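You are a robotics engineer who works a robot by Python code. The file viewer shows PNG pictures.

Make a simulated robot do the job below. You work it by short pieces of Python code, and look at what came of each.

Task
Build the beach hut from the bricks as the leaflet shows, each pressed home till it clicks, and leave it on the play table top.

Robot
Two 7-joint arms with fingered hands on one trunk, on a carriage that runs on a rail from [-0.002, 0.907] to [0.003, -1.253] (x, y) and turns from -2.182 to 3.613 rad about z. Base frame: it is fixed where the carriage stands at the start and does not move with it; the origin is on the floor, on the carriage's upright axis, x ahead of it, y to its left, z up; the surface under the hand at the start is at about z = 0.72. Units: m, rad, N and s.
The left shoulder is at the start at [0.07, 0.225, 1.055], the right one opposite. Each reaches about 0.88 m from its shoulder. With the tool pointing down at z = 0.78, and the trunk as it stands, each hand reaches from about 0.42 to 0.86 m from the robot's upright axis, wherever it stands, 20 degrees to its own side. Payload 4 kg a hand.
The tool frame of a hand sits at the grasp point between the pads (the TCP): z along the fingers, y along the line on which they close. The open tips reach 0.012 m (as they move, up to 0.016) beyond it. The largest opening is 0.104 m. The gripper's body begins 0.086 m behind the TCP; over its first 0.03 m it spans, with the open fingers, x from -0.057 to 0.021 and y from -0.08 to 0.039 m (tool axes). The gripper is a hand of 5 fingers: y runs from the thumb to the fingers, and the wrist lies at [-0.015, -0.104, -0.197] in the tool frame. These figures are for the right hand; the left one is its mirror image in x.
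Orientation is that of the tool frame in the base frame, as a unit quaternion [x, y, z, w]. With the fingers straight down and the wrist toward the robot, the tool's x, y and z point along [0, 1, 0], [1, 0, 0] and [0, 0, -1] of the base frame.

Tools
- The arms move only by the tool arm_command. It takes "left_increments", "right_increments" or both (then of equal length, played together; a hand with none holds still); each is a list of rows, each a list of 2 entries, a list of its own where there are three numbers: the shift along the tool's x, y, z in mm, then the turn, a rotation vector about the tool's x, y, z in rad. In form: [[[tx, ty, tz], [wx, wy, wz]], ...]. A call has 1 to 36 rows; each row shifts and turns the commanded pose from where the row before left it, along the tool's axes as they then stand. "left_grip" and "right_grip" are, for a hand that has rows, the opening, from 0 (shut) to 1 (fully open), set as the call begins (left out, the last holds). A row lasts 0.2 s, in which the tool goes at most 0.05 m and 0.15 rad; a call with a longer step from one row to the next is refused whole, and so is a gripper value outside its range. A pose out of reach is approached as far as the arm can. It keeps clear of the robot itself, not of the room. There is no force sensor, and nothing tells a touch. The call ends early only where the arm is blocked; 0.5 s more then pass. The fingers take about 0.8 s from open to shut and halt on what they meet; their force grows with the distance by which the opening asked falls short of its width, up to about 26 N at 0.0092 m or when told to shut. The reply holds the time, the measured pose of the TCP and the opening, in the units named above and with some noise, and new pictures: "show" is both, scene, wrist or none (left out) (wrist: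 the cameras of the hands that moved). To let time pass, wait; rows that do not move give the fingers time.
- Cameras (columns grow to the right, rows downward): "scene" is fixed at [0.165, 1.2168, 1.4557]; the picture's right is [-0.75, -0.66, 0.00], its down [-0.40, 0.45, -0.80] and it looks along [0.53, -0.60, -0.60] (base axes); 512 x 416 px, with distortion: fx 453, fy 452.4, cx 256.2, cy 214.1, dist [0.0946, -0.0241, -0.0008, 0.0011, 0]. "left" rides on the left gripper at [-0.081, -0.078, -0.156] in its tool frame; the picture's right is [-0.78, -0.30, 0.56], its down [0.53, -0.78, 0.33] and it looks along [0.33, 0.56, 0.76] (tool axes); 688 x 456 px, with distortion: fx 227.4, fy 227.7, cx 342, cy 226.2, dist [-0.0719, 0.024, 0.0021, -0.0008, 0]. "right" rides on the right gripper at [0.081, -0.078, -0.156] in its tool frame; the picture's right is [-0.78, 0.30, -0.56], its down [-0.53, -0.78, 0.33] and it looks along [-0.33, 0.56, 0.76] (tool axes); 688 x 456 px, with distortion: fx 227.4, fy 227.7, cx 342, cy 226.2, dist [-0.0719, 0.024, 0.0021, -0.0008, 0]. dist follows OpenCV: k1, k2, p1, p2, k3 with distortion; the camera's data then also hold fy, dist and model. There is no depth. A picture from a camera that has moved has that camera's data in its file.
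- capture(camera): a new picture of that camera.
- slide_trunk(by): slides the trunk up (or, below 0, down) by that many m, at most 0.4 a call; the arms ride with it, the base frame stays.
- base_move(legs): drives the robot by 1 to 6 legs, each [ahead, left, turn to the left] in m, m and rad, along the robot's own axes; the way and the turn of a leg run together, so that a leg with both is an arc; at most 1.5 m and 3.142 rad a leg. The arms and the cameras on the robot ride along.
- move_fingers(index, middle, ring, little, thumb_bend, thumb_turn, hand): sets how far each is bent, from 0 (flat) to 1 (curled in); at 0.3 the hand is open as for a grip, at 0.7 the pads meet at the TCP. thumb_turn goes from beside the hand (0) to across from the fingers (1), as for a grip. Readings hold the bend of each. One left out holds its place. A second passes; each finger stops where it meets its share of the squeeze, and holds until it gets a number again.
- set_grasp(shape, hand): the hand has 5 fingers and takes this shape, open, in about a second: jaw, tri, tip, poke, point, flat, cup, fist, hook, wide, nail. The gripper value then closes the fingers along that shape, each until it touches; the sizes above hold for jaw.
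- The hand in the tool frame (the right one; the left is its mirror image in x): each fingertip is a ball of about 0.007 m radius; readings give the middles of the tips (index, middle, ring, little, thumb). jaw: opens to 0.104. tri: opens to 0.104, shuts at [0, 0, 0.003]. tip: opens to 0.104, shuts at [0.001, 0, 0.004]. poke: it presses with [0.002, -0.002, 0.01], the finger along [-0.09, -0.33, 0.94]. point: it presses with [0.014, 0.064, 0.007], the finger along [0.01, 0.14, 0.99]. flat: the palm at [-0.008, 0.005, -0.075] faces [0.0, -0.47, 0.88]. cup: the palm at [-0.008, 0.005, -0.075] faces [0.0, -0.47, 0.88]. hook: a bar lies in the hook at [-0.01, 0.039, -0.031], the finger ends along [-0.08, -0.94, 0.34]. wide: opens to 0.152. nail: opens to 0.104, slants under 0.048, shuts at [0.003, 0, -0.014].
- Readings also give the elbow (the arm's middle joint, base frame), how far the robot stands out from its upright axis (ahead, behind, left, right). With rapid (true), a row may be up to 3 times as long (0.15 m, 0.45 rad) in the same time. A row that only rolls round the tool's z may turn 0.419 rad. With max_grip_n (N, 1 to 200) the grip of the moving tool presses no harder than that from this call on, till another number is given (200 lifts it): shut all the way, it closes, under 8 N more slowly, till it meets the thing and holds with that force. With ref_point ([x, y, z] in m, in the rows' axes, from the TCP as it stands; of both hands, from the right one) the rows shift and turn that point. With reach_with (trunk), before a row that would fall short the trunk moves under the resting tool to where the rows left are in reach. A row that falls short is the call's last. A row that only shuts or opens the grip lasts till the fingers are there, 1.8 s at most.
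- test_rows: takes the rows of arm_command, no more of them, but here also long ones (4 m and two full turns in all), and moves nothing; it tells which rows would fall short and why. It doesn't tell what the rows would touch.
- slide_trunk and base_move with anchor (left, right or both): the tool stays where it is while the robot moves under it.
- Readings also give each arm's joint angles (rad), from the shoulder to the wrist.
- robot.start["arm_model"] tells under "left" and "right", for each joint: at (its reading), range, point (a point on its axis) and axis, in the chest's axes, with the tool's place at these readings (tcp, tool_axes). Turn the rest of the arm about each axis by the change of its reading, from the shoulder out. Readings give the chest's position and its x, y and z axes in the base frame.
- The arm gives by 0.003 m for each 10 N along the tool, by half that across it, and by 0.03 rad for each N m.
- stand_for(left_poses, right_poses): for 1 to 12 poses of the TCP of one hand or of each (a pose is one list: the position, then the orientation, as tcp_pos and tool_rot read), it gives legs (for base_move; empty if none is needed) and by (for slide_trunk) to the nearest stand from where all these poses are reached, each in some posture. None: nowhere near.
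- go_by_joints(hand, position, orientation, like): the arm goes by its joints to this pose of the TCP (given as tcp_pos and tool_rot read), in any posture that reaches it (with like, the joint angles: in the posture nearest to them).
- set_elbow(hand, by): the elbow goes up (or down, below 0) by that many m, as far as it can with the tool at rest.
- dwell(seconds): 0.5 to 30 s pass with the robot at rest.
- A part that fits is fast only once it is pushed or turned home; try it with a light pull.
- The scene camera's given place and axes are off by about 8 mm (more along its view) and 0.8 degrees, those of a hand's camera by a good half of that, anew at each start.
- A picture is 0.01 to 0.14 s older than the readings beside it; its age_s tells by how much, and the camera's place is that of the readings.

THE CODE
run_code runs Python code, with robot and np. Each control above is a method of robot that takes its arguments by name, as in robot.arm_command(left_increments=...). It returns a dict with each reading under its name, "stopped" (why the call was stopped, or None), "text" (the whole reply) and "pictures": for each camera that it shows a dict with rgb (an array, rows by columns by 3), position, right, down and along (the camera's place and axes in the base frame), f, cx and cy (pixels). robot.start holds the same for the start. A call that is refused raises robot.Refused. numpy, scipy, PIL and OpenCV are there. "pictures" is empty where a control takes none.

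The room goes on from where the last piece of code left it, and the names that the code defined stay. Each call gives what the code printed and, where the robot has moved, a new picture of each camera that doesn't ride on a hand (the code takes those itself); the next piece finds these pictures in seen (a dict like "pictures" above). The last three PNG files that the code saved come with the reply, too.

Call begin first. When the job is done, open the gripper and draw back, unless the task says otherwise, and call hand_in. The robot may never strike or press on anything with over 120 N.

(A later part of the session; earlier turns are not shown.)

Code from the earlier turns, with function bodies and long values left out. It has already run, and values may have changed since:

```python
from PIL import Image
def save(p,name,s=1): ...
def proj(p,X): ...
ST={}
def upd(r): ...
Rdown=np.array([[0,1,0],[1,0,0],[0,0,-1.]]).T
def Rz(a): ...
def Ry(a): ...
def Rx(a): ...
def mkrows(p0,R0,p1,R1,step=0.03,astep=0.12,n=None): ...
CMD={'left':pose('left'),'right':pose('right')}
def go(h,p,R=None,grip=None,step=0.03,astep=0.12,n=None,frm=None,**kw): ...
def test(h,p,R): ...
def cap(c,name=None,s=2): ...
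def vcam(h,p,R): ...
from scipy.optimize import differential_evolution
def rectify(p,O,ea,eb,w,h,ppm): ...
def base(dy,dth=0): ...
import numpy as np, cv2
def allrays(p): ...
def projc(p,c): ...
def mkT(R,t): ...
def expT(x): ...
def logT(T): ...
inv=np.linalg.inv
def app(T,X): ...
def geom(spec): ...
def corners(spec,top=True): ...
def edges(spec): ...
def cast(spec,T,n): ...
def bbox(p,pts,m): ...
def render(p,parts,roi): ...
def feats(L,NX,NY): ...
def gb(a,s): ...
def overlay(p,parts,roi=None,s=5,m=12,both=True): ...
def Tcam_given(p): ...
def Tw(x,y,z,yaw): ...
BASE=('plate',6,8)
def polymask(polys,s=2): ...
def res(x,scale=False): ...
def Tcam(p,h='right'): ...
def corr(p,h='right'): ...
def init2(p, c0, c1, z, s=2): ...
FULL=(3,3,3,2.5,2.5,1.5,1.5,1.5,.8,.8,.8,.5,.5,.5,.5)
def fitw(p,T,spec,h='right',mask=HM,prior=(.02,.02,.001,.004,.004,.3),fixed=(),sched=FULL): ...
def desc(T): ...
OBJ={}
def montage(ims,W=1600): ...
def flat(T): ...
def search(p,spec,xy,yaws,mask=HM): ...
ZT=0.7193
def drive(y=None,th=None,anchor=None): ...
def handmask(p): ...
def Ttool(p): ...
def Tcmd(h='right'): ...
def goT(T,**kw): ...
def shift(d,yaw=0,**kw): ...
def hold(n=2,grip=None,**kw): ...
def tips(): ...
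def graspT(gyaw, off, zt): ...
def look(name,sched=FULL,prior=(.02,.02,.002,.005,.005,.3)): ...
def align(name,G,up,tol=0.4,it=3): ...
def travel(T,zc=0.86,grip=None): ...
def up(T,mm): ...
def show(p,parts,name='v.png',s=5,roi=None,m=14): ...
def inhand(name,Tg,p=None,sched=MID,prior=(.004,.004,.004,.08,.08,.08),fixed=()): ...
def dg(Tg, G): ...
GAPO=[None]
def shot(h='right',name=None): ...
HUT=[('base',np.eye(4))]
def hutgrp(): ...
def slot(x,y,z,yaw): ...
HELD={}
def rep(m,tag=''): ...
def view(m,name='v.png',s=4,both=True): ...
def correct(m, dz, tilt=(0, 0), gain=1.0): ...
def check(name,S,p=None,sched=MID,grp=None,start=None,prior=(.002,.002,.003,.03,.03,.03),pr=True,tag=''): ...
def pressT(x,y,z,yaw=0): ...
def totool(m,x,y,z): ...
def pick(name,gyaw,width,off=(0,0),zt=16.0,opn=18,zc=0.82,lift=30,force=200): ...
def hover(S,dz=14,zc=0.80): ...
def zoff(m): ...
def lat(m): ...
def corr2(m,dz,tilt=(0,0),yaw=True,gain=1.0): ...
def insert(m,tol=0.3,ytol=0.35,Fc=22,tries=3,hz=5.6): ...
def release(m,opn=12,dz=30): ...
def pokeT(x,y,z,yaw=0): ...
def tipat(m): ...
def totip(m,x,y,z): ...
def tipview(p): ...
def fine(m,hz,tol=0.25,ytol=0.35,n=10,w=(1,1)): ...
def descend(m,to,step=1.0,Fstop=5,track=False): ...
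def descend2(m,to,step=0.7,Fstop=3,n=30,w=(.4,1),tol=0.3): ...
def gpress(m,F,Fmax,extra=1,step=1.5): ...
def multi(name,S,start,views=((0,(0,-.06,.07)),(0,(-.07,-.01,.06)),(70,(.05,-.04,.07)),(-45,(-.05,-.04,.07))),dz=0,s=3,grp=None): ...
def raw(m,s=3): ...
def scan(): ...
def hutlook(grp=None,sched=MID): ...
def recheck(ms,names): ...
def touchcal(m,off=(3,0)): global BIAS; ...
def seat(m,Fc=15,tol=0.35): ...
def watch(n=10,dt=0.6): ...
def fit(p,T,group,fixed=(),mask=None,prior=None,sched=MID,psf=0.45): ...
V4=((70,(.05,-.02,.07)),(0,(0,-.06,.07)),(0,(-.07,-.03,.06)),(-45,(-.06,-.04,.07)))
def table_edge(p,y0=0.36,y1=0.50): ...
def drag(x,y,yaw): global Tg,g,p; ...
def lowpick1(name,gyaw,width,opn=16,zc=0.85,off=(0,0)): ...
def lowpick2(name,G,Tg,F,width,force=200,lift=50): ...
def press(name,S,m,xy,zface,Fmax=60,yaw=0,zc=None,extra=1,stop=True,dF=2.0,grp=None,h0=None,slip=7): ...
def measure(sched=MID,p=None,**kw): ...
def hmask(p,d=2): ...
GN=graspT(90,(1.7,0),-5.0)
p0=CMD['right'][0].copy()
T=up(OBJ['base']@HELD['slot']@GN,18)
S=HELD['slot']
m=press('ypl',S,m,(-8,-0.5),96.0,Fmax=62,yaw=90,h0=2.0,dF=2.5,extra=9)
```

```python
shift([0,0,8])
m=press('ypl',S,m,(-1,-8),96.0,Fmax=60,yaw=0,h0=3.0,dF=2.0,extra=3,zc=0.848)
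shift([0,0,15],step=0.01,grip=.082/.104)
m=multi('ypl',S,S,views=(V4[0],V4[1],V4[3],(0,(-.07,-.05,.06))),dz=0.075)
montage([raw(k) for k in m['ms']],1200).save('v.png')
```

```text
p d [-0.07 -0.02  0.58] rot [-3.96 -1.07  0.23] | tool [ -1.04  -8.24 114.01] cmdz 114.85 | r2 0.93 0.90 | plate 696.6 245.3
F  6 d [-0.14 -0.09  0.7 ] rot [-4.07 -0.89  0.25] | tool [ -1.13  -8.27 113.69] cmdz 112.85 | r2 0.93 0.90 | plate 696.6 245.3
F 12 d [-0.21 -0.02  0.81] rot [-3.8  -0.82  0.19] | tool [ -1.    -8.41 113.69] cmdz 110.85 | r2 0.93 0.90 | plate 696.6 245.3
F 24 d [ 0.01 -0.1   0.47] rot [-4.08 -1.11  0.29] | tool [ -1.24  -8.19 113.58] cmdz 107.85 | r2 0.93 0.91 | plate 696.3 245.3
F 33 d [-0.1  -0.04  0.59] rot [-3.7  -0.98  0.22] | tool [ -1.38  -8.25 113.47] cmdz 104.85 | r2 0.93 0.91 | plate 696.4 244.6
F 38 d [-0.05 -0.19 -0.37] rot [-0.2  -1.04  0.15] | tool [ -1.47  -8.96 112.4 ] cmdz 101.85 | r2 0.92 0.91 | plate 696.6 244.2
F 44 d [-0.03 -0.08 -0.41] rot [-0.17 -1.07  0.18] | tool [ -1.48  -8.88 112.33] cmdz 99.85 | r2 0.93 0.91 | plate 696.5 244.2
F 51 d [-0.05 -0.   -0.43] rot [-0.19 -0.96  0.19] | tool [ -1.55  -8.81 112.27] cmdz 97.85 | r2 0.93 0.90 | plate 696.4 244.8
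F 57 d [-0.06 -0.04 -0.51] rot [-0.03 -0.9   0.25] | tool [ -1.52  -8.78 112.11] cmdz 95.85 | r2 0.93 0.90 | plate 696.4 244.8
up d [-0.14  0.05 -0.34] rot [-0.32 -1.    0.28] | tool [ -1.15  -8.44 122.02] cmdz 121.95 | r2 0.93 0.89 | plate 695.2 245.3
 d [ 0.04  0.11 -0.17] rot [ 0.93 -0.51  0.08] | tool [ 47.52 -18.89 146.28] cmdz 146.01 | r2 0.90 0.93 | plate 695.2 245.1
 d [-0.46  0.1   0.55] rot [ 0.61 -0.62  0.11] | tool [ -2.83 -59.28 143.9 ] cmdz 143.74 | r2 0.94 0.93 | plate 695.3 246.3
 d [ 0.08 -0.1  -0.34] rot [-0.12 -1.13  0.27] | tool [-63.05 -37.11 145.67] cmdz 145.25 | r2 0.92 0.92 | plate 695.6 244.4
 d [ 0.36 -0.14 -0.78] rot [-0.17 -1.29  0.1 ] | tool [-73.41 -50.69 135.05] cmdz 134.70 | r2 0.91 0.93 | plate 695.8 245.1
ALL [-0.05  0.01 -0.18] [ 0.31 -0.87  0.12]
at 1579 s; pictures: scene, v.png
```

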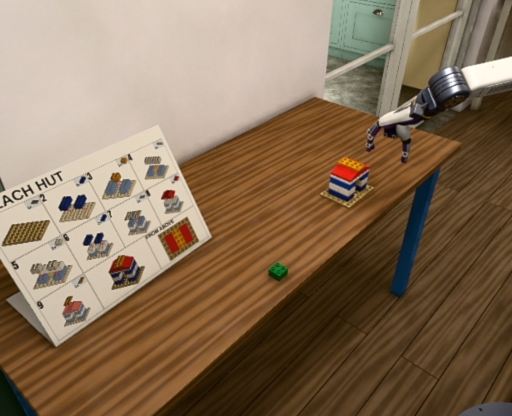

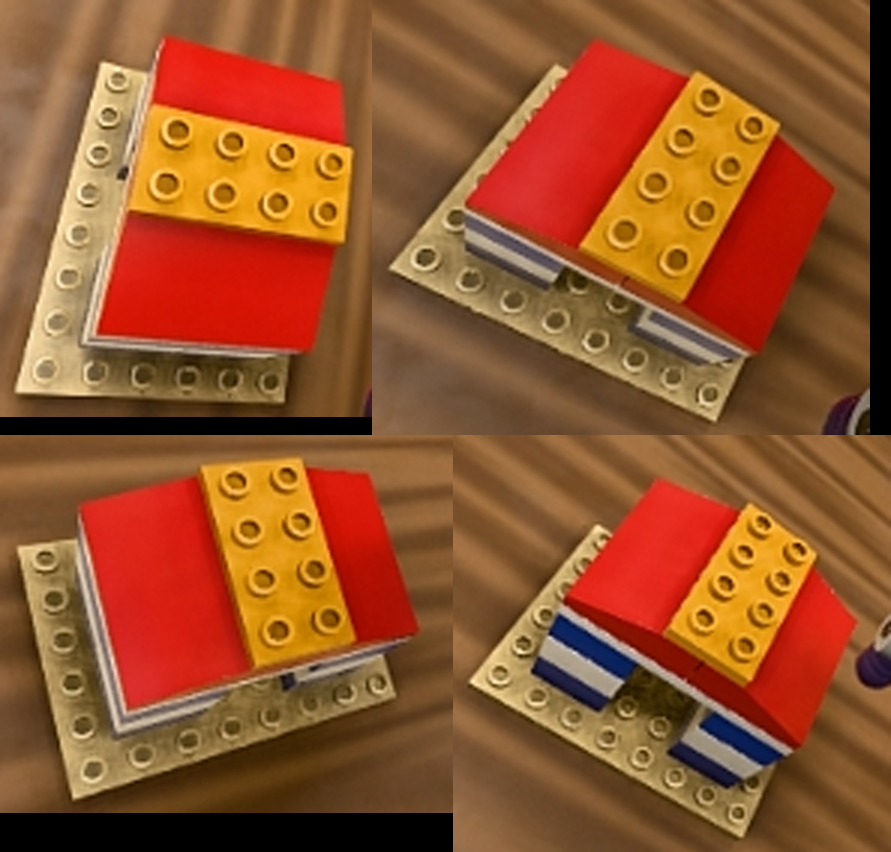

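```python
HUT.append(('ypl',S))
go('right',[0.62,0.22,0.88],Rdown,grip=0.3)
B=OBJ['base'].copy(); B[2,3]=ZT
hp_=np.array([[x,y,z] for x in(-.058,-.017,.024) for y in(-.068,0,.06) for z in(-.129,-.06,.011)])
def boxdist(X,lo,hi): return np.linalg.norm(np.maximum(0,np.maximum(lo-X,X-hi)),axis=1)
def wallview(T,yr,xr,yyr):
    T=app(B,np.array(T)/1000)
    def f(x):
        R=Rz(x[3])@Ry(x[4])@Rx(x[5])@Rdown; c=vcam('right',x[:3],R)
        H=np.r_[hp_,[[.081,-.078,-.156],[-.015,-.104,-.197]]]@R.T+x[:3]; rad=np.r_[np.zeros(len(hp_)),.04,.07]
        dh=boxdist(app(inv(B),H),np.array([-.048,-.064,0]),np.array([.048,.064,.102]))-rad
        pen=np.maximum(0,0.03-dh.min())+np.maximum(0,0.025-(H[:,2]-rad-ZT).min())
        if ((T-c['position'])@c['along']).min()<0.03: return 1e3
        uv=proj(c,T)
        pen2=np.maximum(0,25-uv).sum()+np.maximum(0,uv[:,1]-430).sum()+np.maximum(0,np.minimum(uv[:,0]-305,uv[:,1]-160)).sum()+np.maximum(0,uv[:,0]-660).sum()
        v=c['position']-T.mean(0); el=np.degrees(np.arcsin(v[2]/np.linalg.norm(v)))
        n=np.cross(T[1]-T[0],T[2]-T[0]); n/=np.linalg.norm(n); fr=abs(n@v)/np.linalg.norm(v)
        return el/40+np.linalg.norm(v)*4-fr+pen*100+pen2*.05
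    o=differential_evolution(f,[xr,yyr,(.76,.90),yr,(-40,5),(-35,35)],seed=1,maxiter=60,popsize=12,tol=1e-3,polish=False)
    x=o.x; R=Rz(x[3])@Ry(x[4])@Rx(x[5])@Rdown; c=vcam('right',x[:3],R); print(x,o.fun,'cam',c['position'],'wrist',x[:3]+R@[-.015,-.104,-.197])
    return x[:3],R
WV={}
WV['front']=wallview([[-32,y,z] for y in(-48,48) for z in(0,96)],(-30,40),(.55,.8),(.05,.3))
WV['left']=wallview([[x,48,z] for x in(-32,32) for z in(0,80)],(-95,-40),(.5,.75),(.2,.45))
WV['right']=wallview([[x,-48,z] for x in(-32,32) for z in(0,80)],(50,110),(.65,.85),(.03,.3))
for k,(P,R) in WV.items(): print(k,test('right',P,R)[:200])
```

```text
[  0.6493   0.1206   0.8063  15.7472 -39.6748 -34.9925] 0.17372262091341395 cam [0.4993 0.2402 0.8191] wrist [0.4405 0.1663 0.8708]
[  0.5715   0.3049   0.8055 -77.5573 -39.9824 -34.9958] 0.24294039914854582 cam [0.6996 0.4478 0.8177] wrist [0.6292 0.511  0.8689]
[  0.82     0.1886   0.8055 104.2388 -39.9956 -34.9963] 0.24299793506587053 cam [0.6965 0.0417 0.8177] wrist [ 0.7689 -0.0193  0.8689]
front every row is in reach
right fingertips at the last pose, as now bent (base frame): [[0.67, 0.132, 0.815], [0.668, 0.116, 0.823], [0.604, 0.119, 0.848], [0.597, 0.112, 0.857], [0.631, 0.114, 0.788]]
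left right hand would fall short: row 10, 11, 12 (row 10: joint 3, 6 at its end (1 is at the shoulder); short by 0.002 m and 0.052 rad; the last pose is in reach with the trunk moved by 0.05 m; with reach_
right right hand would fall short: row 12 (row 12: the arm is stretched; short by 0.008 m and 0.052 rad; the last pose is in reach with the trunk moved by -0.1 m; with reach_with the robot looks for a place
at 1580 s; pictures: scene
```

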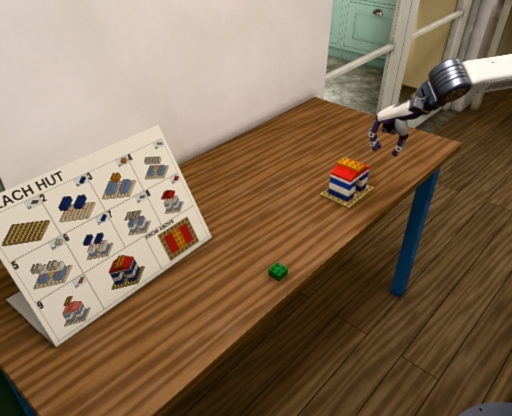

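```python
def wallshot(k,O,ea,w,h=0.11):
    P,R=WV[k]; hi=P+[0,0,0.10]
    rows=mkrows(*CMD['right'],hi,R,0.05,0.15)+mkrows(hi,R,P,R,0.05,0.15)
    t=robot.test_rows(right_increments=rows)['text']
    if not t.startswith('every'): print(t[:300]); return None
    go('right',hi,R); print('elbow',ST['right_elbow'])
    if ST['right_elbow'][0]>0.48 and ST['right_elbow'][2]<0.92: print('elbow low'); return None
    go('right',P,R,step=0.012); p=shot(); print('elbow',ST['right_elbow'])
    imgs=[p['rgb'].astype(float)]
    for i in range(3): q=cap('right')['rgb'].astype(float); imgs.append(q)
    p['rgb']=np.mean(imgs,0).round().astype(np.uint8)
    go('right',hi,R,step=0.02)
    g=fit(p,inv(Tcam(p))@OBJ['base'],hutgrp(),mask=hmask(p,3),prior=(.005,.005,.003,.01,.01,.05),sched=FULL); print(k,round(g['r2'],3),desc(Tcam(p)@g['T']))
    Ti=inv(g['T']); q=dict(p); q.update(position=Ti[:3,3],right=Ti[:3,0],down=Ti[:3,1],along=Ti[:3,2])
    im=rectify(q,np.array(O)/1000,np.array(ea,float),np.array([0,0,-1.]),w,h,7000)
    for z in (0,6.4,25.6,44.8,64,70.4,89.6,96):
        r_=int(round((O[2]-z)*7)); im[r_,:25]=(0,255,0); im[r_,-25:]=(0,255,0)
    return dict(p=p,g=g,im=im,q=q)
WS={}
WS['front']=wallshot('front',(-31.85,58,104),(0,-1,0),0.116)
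go('right',[0.62,0.12,0.90],Rz(20)@Rdown)
drive(y=0.18); print(ST['robot x, y, heading'])
WS['right']=wallshot('right',(-42,-47.85,104),(1,0,0),0.084)
montage([v['im'] for v in WS.values() if v],1500).save('v.png')
```

```text
elbow [0.2919, -0.0777, 1.122]
elbow [0.3359, -0.0627, 1.0736]
front 0.92 xyz 696.0 244.6 720.0 yaw 0.27 tilt -0.14 0.72
[-0.0066, 0.1825, 0.525]
elbow [0.4621, -0.1099, 0.9328]
elbow [0.4541, -0.0843, 0.8967]
right 0.901 xyz 698.3 244.6 721.0 yaw 0.17 tilt -0.77 -0.22
at 1599 s; pictures: scene, v.png
```

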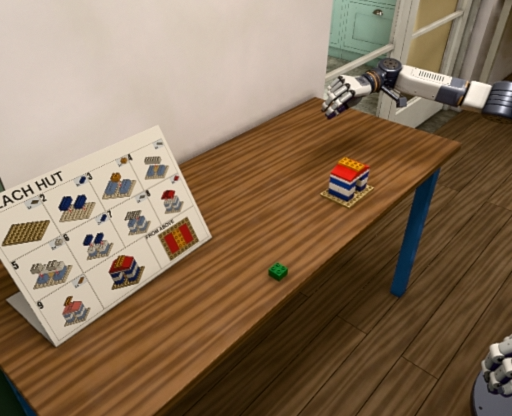

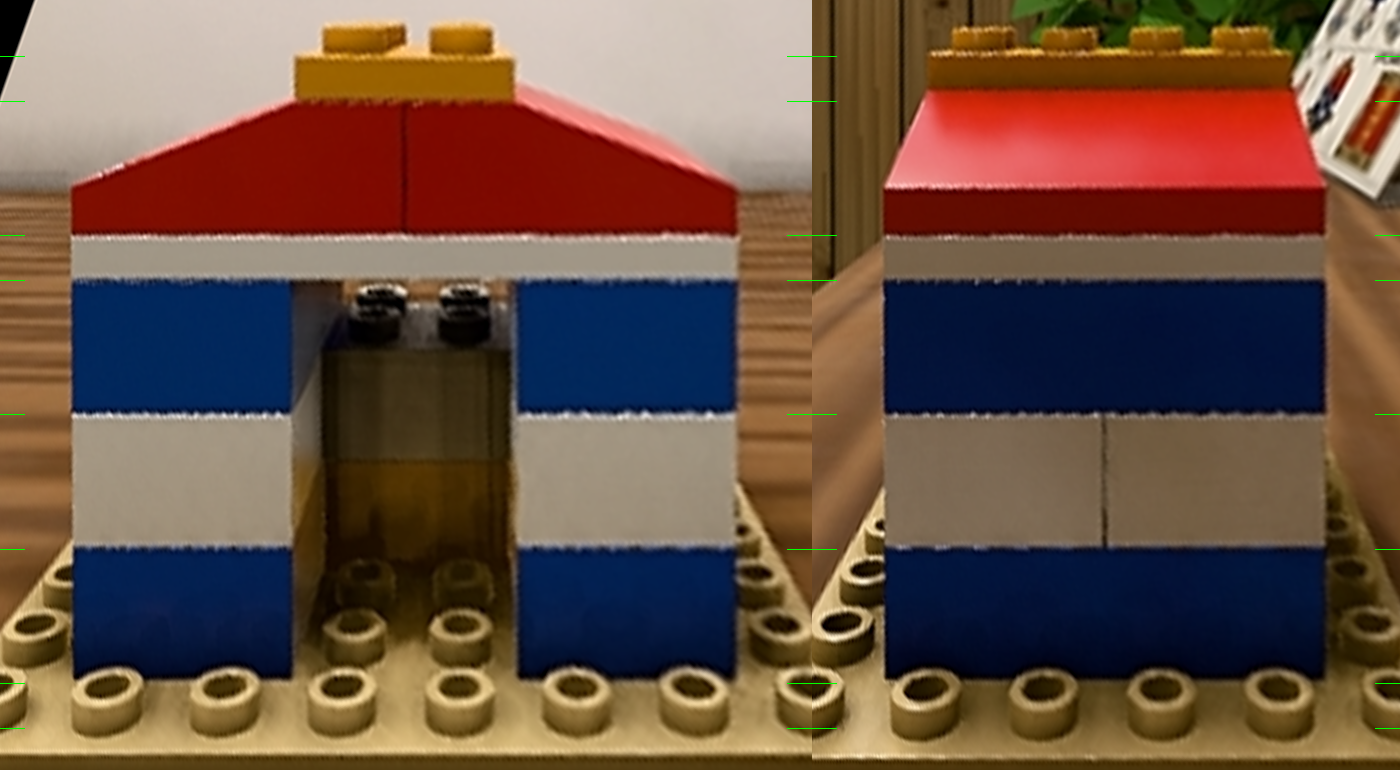

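```python
go('right',[0.66,0.12,0.93],Rz(30)@Rdown); go('right',[0.58,0.10,0.93],Rdown)
drive(y=0.80); drive(th=8); print(ST['robot x, y, heading'],ST['right_tcp_pos'])
go('right',[0.58,0.42,0.93],Rdown)
WS['left']=wallshot('left',(42,47.85,104),(-1,0,0),0.084)
# oblique view of the back wall from behind left
R=Rz(-105)@Ry(-25)@Rx(-25)@Rdown; P=np.array([0.80,0.39,0.87])-R@np.array([.081,-.078,-.156])
H=np.r_[hp_,[[.081,-.078,-.156],[-.015,-.104,-.197]]]@R.T+P
print(P,boxdist(app(inv(B),H),np.array([-.048,-.064,0]),np.array([.048,.064,.102])).min(),H[:,2].min(),H[-1],proj(vcam('right',P,R),app(B,np.array([[32,48,0],[32,-48,0],[32,0,96]])/1000)))
print(test('right',P+[0,0,.1],R)[:250])
if WS['left']: Image.fromarray(WS['left']['im']).save('v.png')
```

```text
[-0.0022, 0.8009, 0.142] [0.5065, 0.5105, 0.9306]
right hand would fall short: row 12 (row 12: joint 3, 6 at its end (1 is at the shoulder); short by 0.008 m and 0.14 rad; another posture of the arm reaches the last pose; with reach_with the robot looks for a place from which the rows are in reach)
right fingertips at the last pose, as now bent (ba
[0.6354 0.314  0.8059] 0.0 0.7588856838374718 [0.7473 0.4625 0.9295] [[164.9422 244.7157]
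 [189.0709 155.0228]
 [273.4522 130.7068]]
every row is in reach
right fingertips at the last pose, as now bent (base frame): [[0.635, 0.29, 0.908], [0.62, 0.296, 0.916], [0.644, 0.344, 0.958], [0.638, 0.351, 0.966], [0.639, 0.334, 0.893]]
at 1610 s; pictures: scene
```

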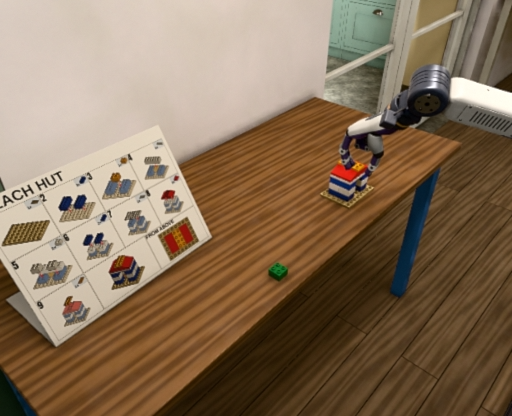

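```python
P=np.array([0.815,0.455,0.865])-R@np.array([.081,-.078,-.156])
H=np.r_[hp_,[[.081,-.078,-.156],[-.015,-.104,-.197]]]@R.T+P
dmin=boxdist(app(inv(B),H),np.array([-.048,-.064,0]),np.array([.048,.064,.102])).min(); print(P,dmin,H[:,2].min(),H[-1])
assert dmin>0.025 and H[:,2].min()>0.745
WV['back']=(P,R)
WS['back']=wallshot('back',(31.85,-58,104),(0,1,0),0.116)
if WS['back']:
    w=WS['back']; im2=rectify(w['q'],np.array([42,47.85,104])/1000,np.array([-1.,0,0]),np.array([0,0,-1.]),0.084,0.11,7000)
    for z in (0,6.4,25.6,44.8,64,70.4,89.6,96):
        r_=int(round((104-z)*7)); im2[r_,:25]=(0,255,0); im2[r_,-25:]=(0,255,0)
    montage([w['im'],im2],1500).save('v.png'); save(w['p'],'back.png',1.5)
```

```text
[0.6504 0.379  0.8009] 0.0050848338720753394 0.7538856838374717 [0.7623 0.5275 0.9245]
Traceback (most recent call last):
  File "code108", line 5, in <module>
    assert dmin>0.025 and H[:,2].min()>0.745
           ^^^^^^^^^^^^^^^^^^^^^^^^^^^^^^^^^
AssertionError
at 1610 s; pictures: none, as the robot has not moved
```

```python
P=np.array([0.815,0.485,0.875])-R@np.array([.081,-.078,-.156])
H=np.r_[hp_,[[.081,-.078,-.156],[-.015,-.104,-.197]]]@R.T+P
dmin=boxdist(app(inv(B),H),np.array([-.048,-.064,0]),np.array([.048,.064,.102])).min(); print(P,dmin,H[:,2].min(),H[-1])
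assert dmin>0.025 and H[:,2].min()>0.745
WV['back']=(P,R)
WS['back']=wallshot('back',(31.85,-58,104),(0,1,0),0.116)
if WS['back']:
    w=WS['back']; im2=rectify(w['q'],np.array([42,47.85,104])/1000,np.array([-1.,0,0]),np.array([0,0,-1.]),0.084,0.11,7000)
    for z in (0,6.4,25.6,44.8,64,70.4,89.6,96):
        r_=int(round((104-z)*7)); im2[r_,:25]=(0,255,0); im2[r_,-25:]=(0,255,0)
    montage([w['im'],im2],1500).save('v.png')
```

```text
[0.6504 0.409  0.8109] 0.03508420372078144 0.7638856838374717 [0.7623 0.5575 0.9345]
right hand would fall short: row 14 (row 14: joint 3, 6 at its end (1 is at the shoulder); short by 0.004 m and 0.14 rad; no clear posture reaches the last pose from here; it does with the tool turned by [0.227, -0.471, 0.017] rad about the base axes; with reach_with the robot looks for a place from
at 1610 s; pictures: scene
```

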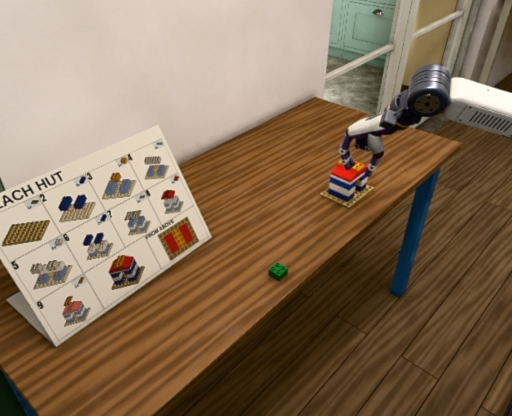

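```python
found=None
for yaw,pit,rol,cam_ in [(-95,-20,-15,(.81,.46,.90)),(-90,-15,-10,(.80,.44,.91)),(-90,-15,0,(.80,.43,.92)),(-85,-10,0,(.79,.42,.93)),(-80,0,0,(.79,.42,.94))]:
    R=Rz(yaw)@Ry(pit)@Rx(rol)@Rdown; P=np.array(cam_)-R@np.array([.081,-.078,-.156])
    H=np.r_[hp_,[[.081,-.078,-.156],[-.015,-.104,-.197]]]@R.T+P
    dmin=boxdist(app(inv(B),H),np.array([-.048,-.064,0]),np.array([.048,.064,.102])).min()
    while dmin<0.027:
        P[1]+=0.005; H[:,1]+=0.005; dmin=boxdist(app(inv(B),H),np.array([-.048,-.064,0]),np.array([.048,.064,.102])).min()
    hi=P+[0,0,.1]; t=robot.test_rows(right_increments=mkrows(*CMD['right'],hi,R,0.05,0.15)+mkrows(hi,R,P,R,0.05,0.15))['text']
    print(yaw,pit,rol,P,round(dmin,3),H[:,2].min().round(3),t[:70].replace('\n',' '))
    if t.startswith('every') and H[:,2].min()>0.745: found=(P,R); break
if found:
    WV['back']=found; WS['back']=wallshot('back',(31.85,-58,104),(0,1,0),0.116)
    if WS['back']:
        w=WS['back']; im2=rectify(w['q'],np.array([42,47.85,104])/1000,np.array([-1.,0,0]),np.array([0,0,-1.]),0.084,0.11,7000)
        for z in (0,6.4,25.6,44.8,64,70.4,89.6,96):
            r_=int(round((104-z)*7)); im2[r_,:25]=(0,255,0); im2[r_,-25:]=(0,255,0)
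        montage([w['im'],im2],1500).save('v.png')
```

```text
-95 -20 -15 [0.6816 0.4031 0.8048] 0.03 0.766 every row is in reach right fingertips at the last pose, as now bent (
elbow [0.4204, 0.489, 1.0889]
elbow [0.4258, 0.4973, 1.0314]
back 0.887 xyz 696.8 245.1 719.4 yaw 0.24 tilt 0.69 -0.26
at 1617 s; pictures: scene, v.png
```

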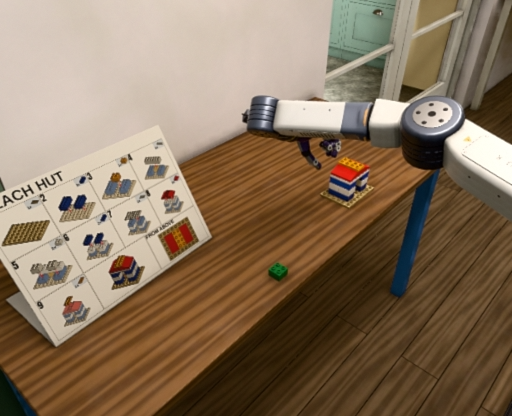

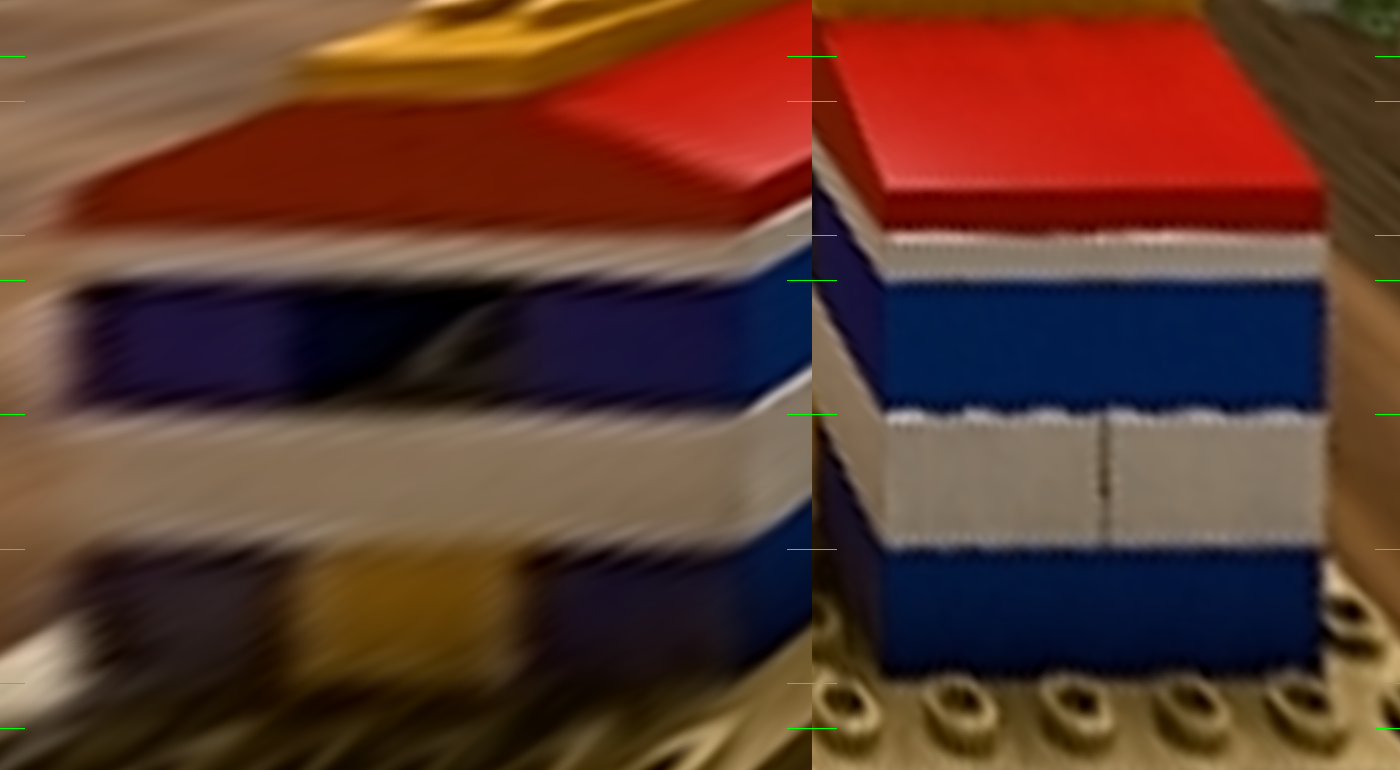

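```python
go('right',[0.56,0.46,0.96],Rz(-30)@Rdown); go('right',[0.45,0.50,0.98],Rdown)
upd(robot.set_grasp(shape='jaw',hand='right')); hold(3,grip=1.0)
ims=[]
for k,O,ea,w_ in [('front',(-31.8,58,34),(0,-1,0),.116),('right',(-42,-47.8,34),(1,0,0),.084)]:
    w=WS[k]; p=w['p']; T=w['g']['T']
    g=fit(p,T,[(BASE,np.eye(4))],fixed=[(s,T@To) for s,To in hutgrp()[1:]],mask=hmask(p,3),prior=(.003,.003,.003,.02,.02,.02),sched=(1,1,.8,.5,.5,.5))
    print(k,round(g['r2'],2),(logT(inv(T)@g['T'])*[1e3,1e3,1e3,57.3,57.3,57.3]).round(2))
    Ti=inv(g['T']); q=dict(p); q.update(position=Ti[:3,3],right=Ti[:3,0],down=Ti[:3,1],along=Ti[:3,2])
    im=rectify(q,np.array(O)/1000,np.array(ea,float),np.array([0,0,-1.]),w_,0.036,11000)
    for z in (6.4,25.6): im[int(round((34-z)*11)),::6]=(0,255,0)
    ims.append(im)
montage(ims,1300).save('v.png')
sc=cap('scene'); save(sc,'scene.png',2)
print(ST['right_tcp_pos'],ST['right_finger_gap'],ST['left_tcp_pos'])
```

```text
front 0.94 [ 0.93  0.26 -0.3   0.09 -0.39  0.09]
right 0.9 [-0.36  1.21 -0.25  0.53  0.2   0.16]
[0.4492, 0.501, 0.9795] 0.0964 [0.3304, 1.2714, 0.9655]
at 1625 s; pictures: scene, v.png, scene.png
```

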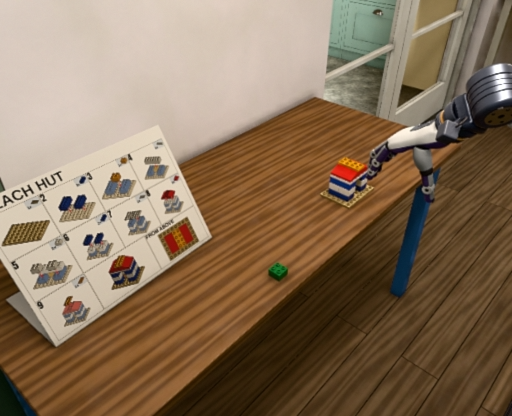

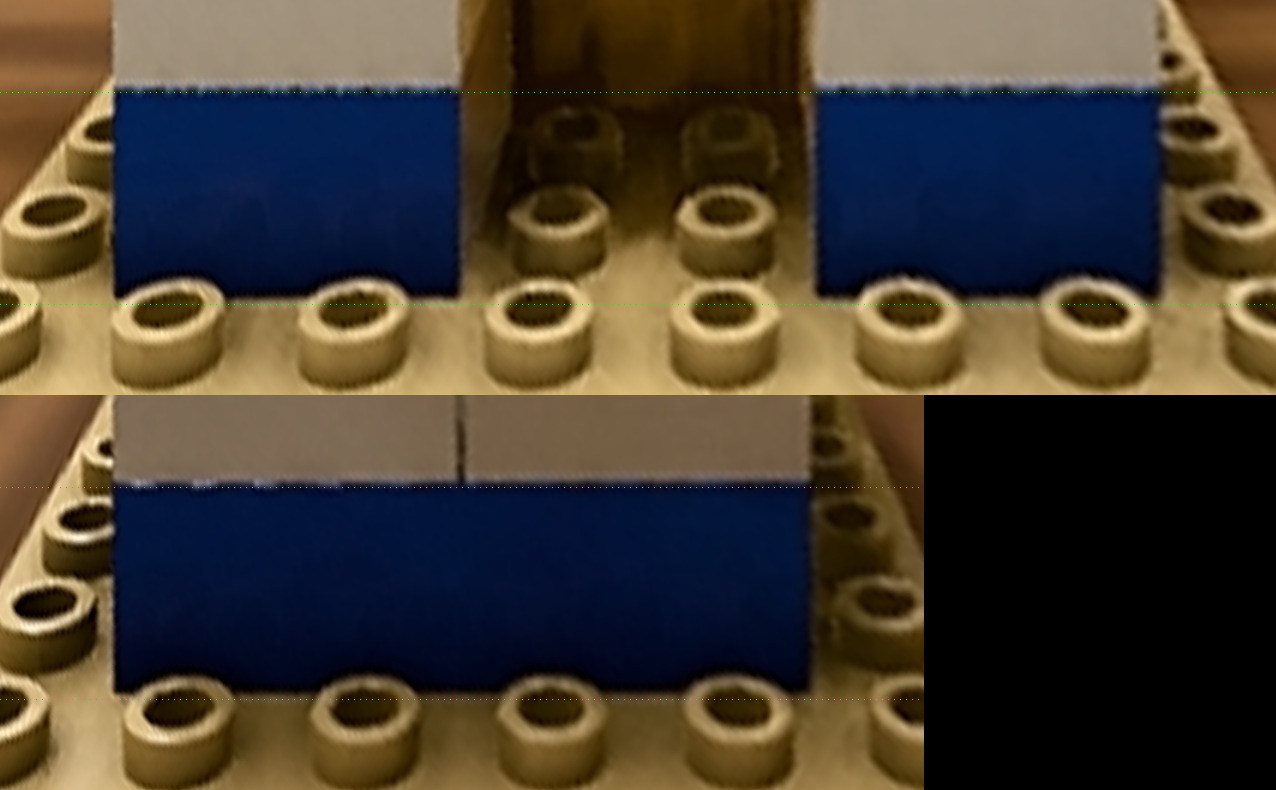

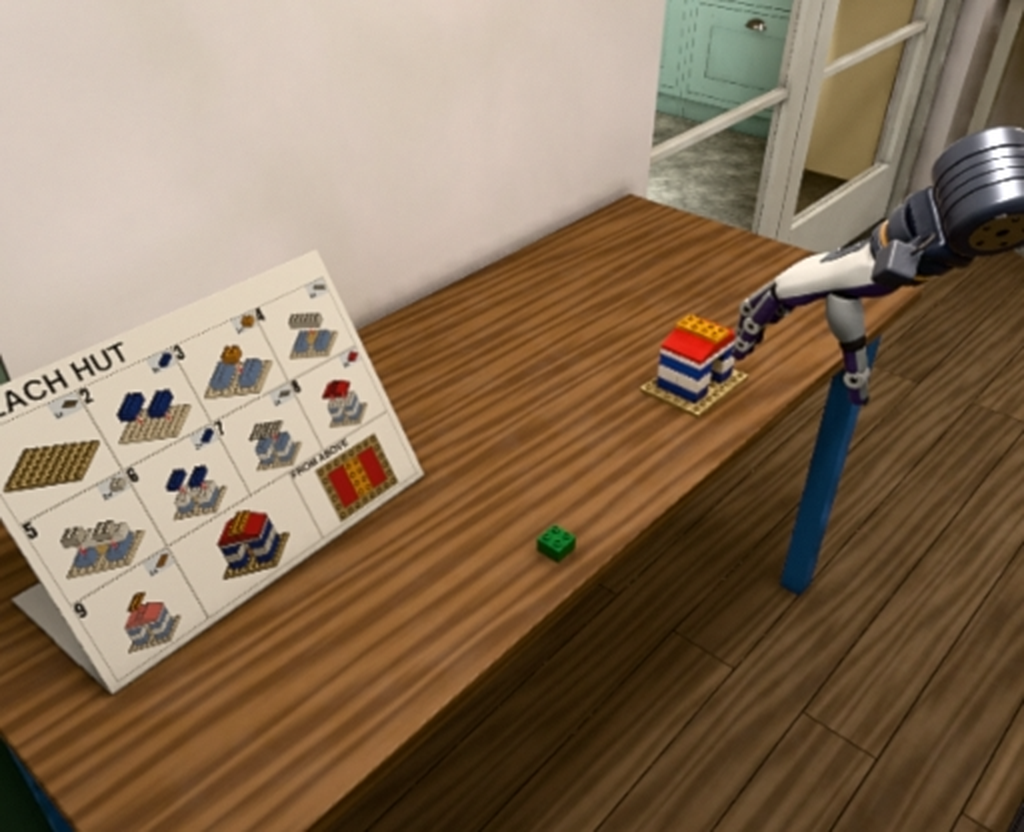

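Request:
hand_in()

```text
Handed in.
```

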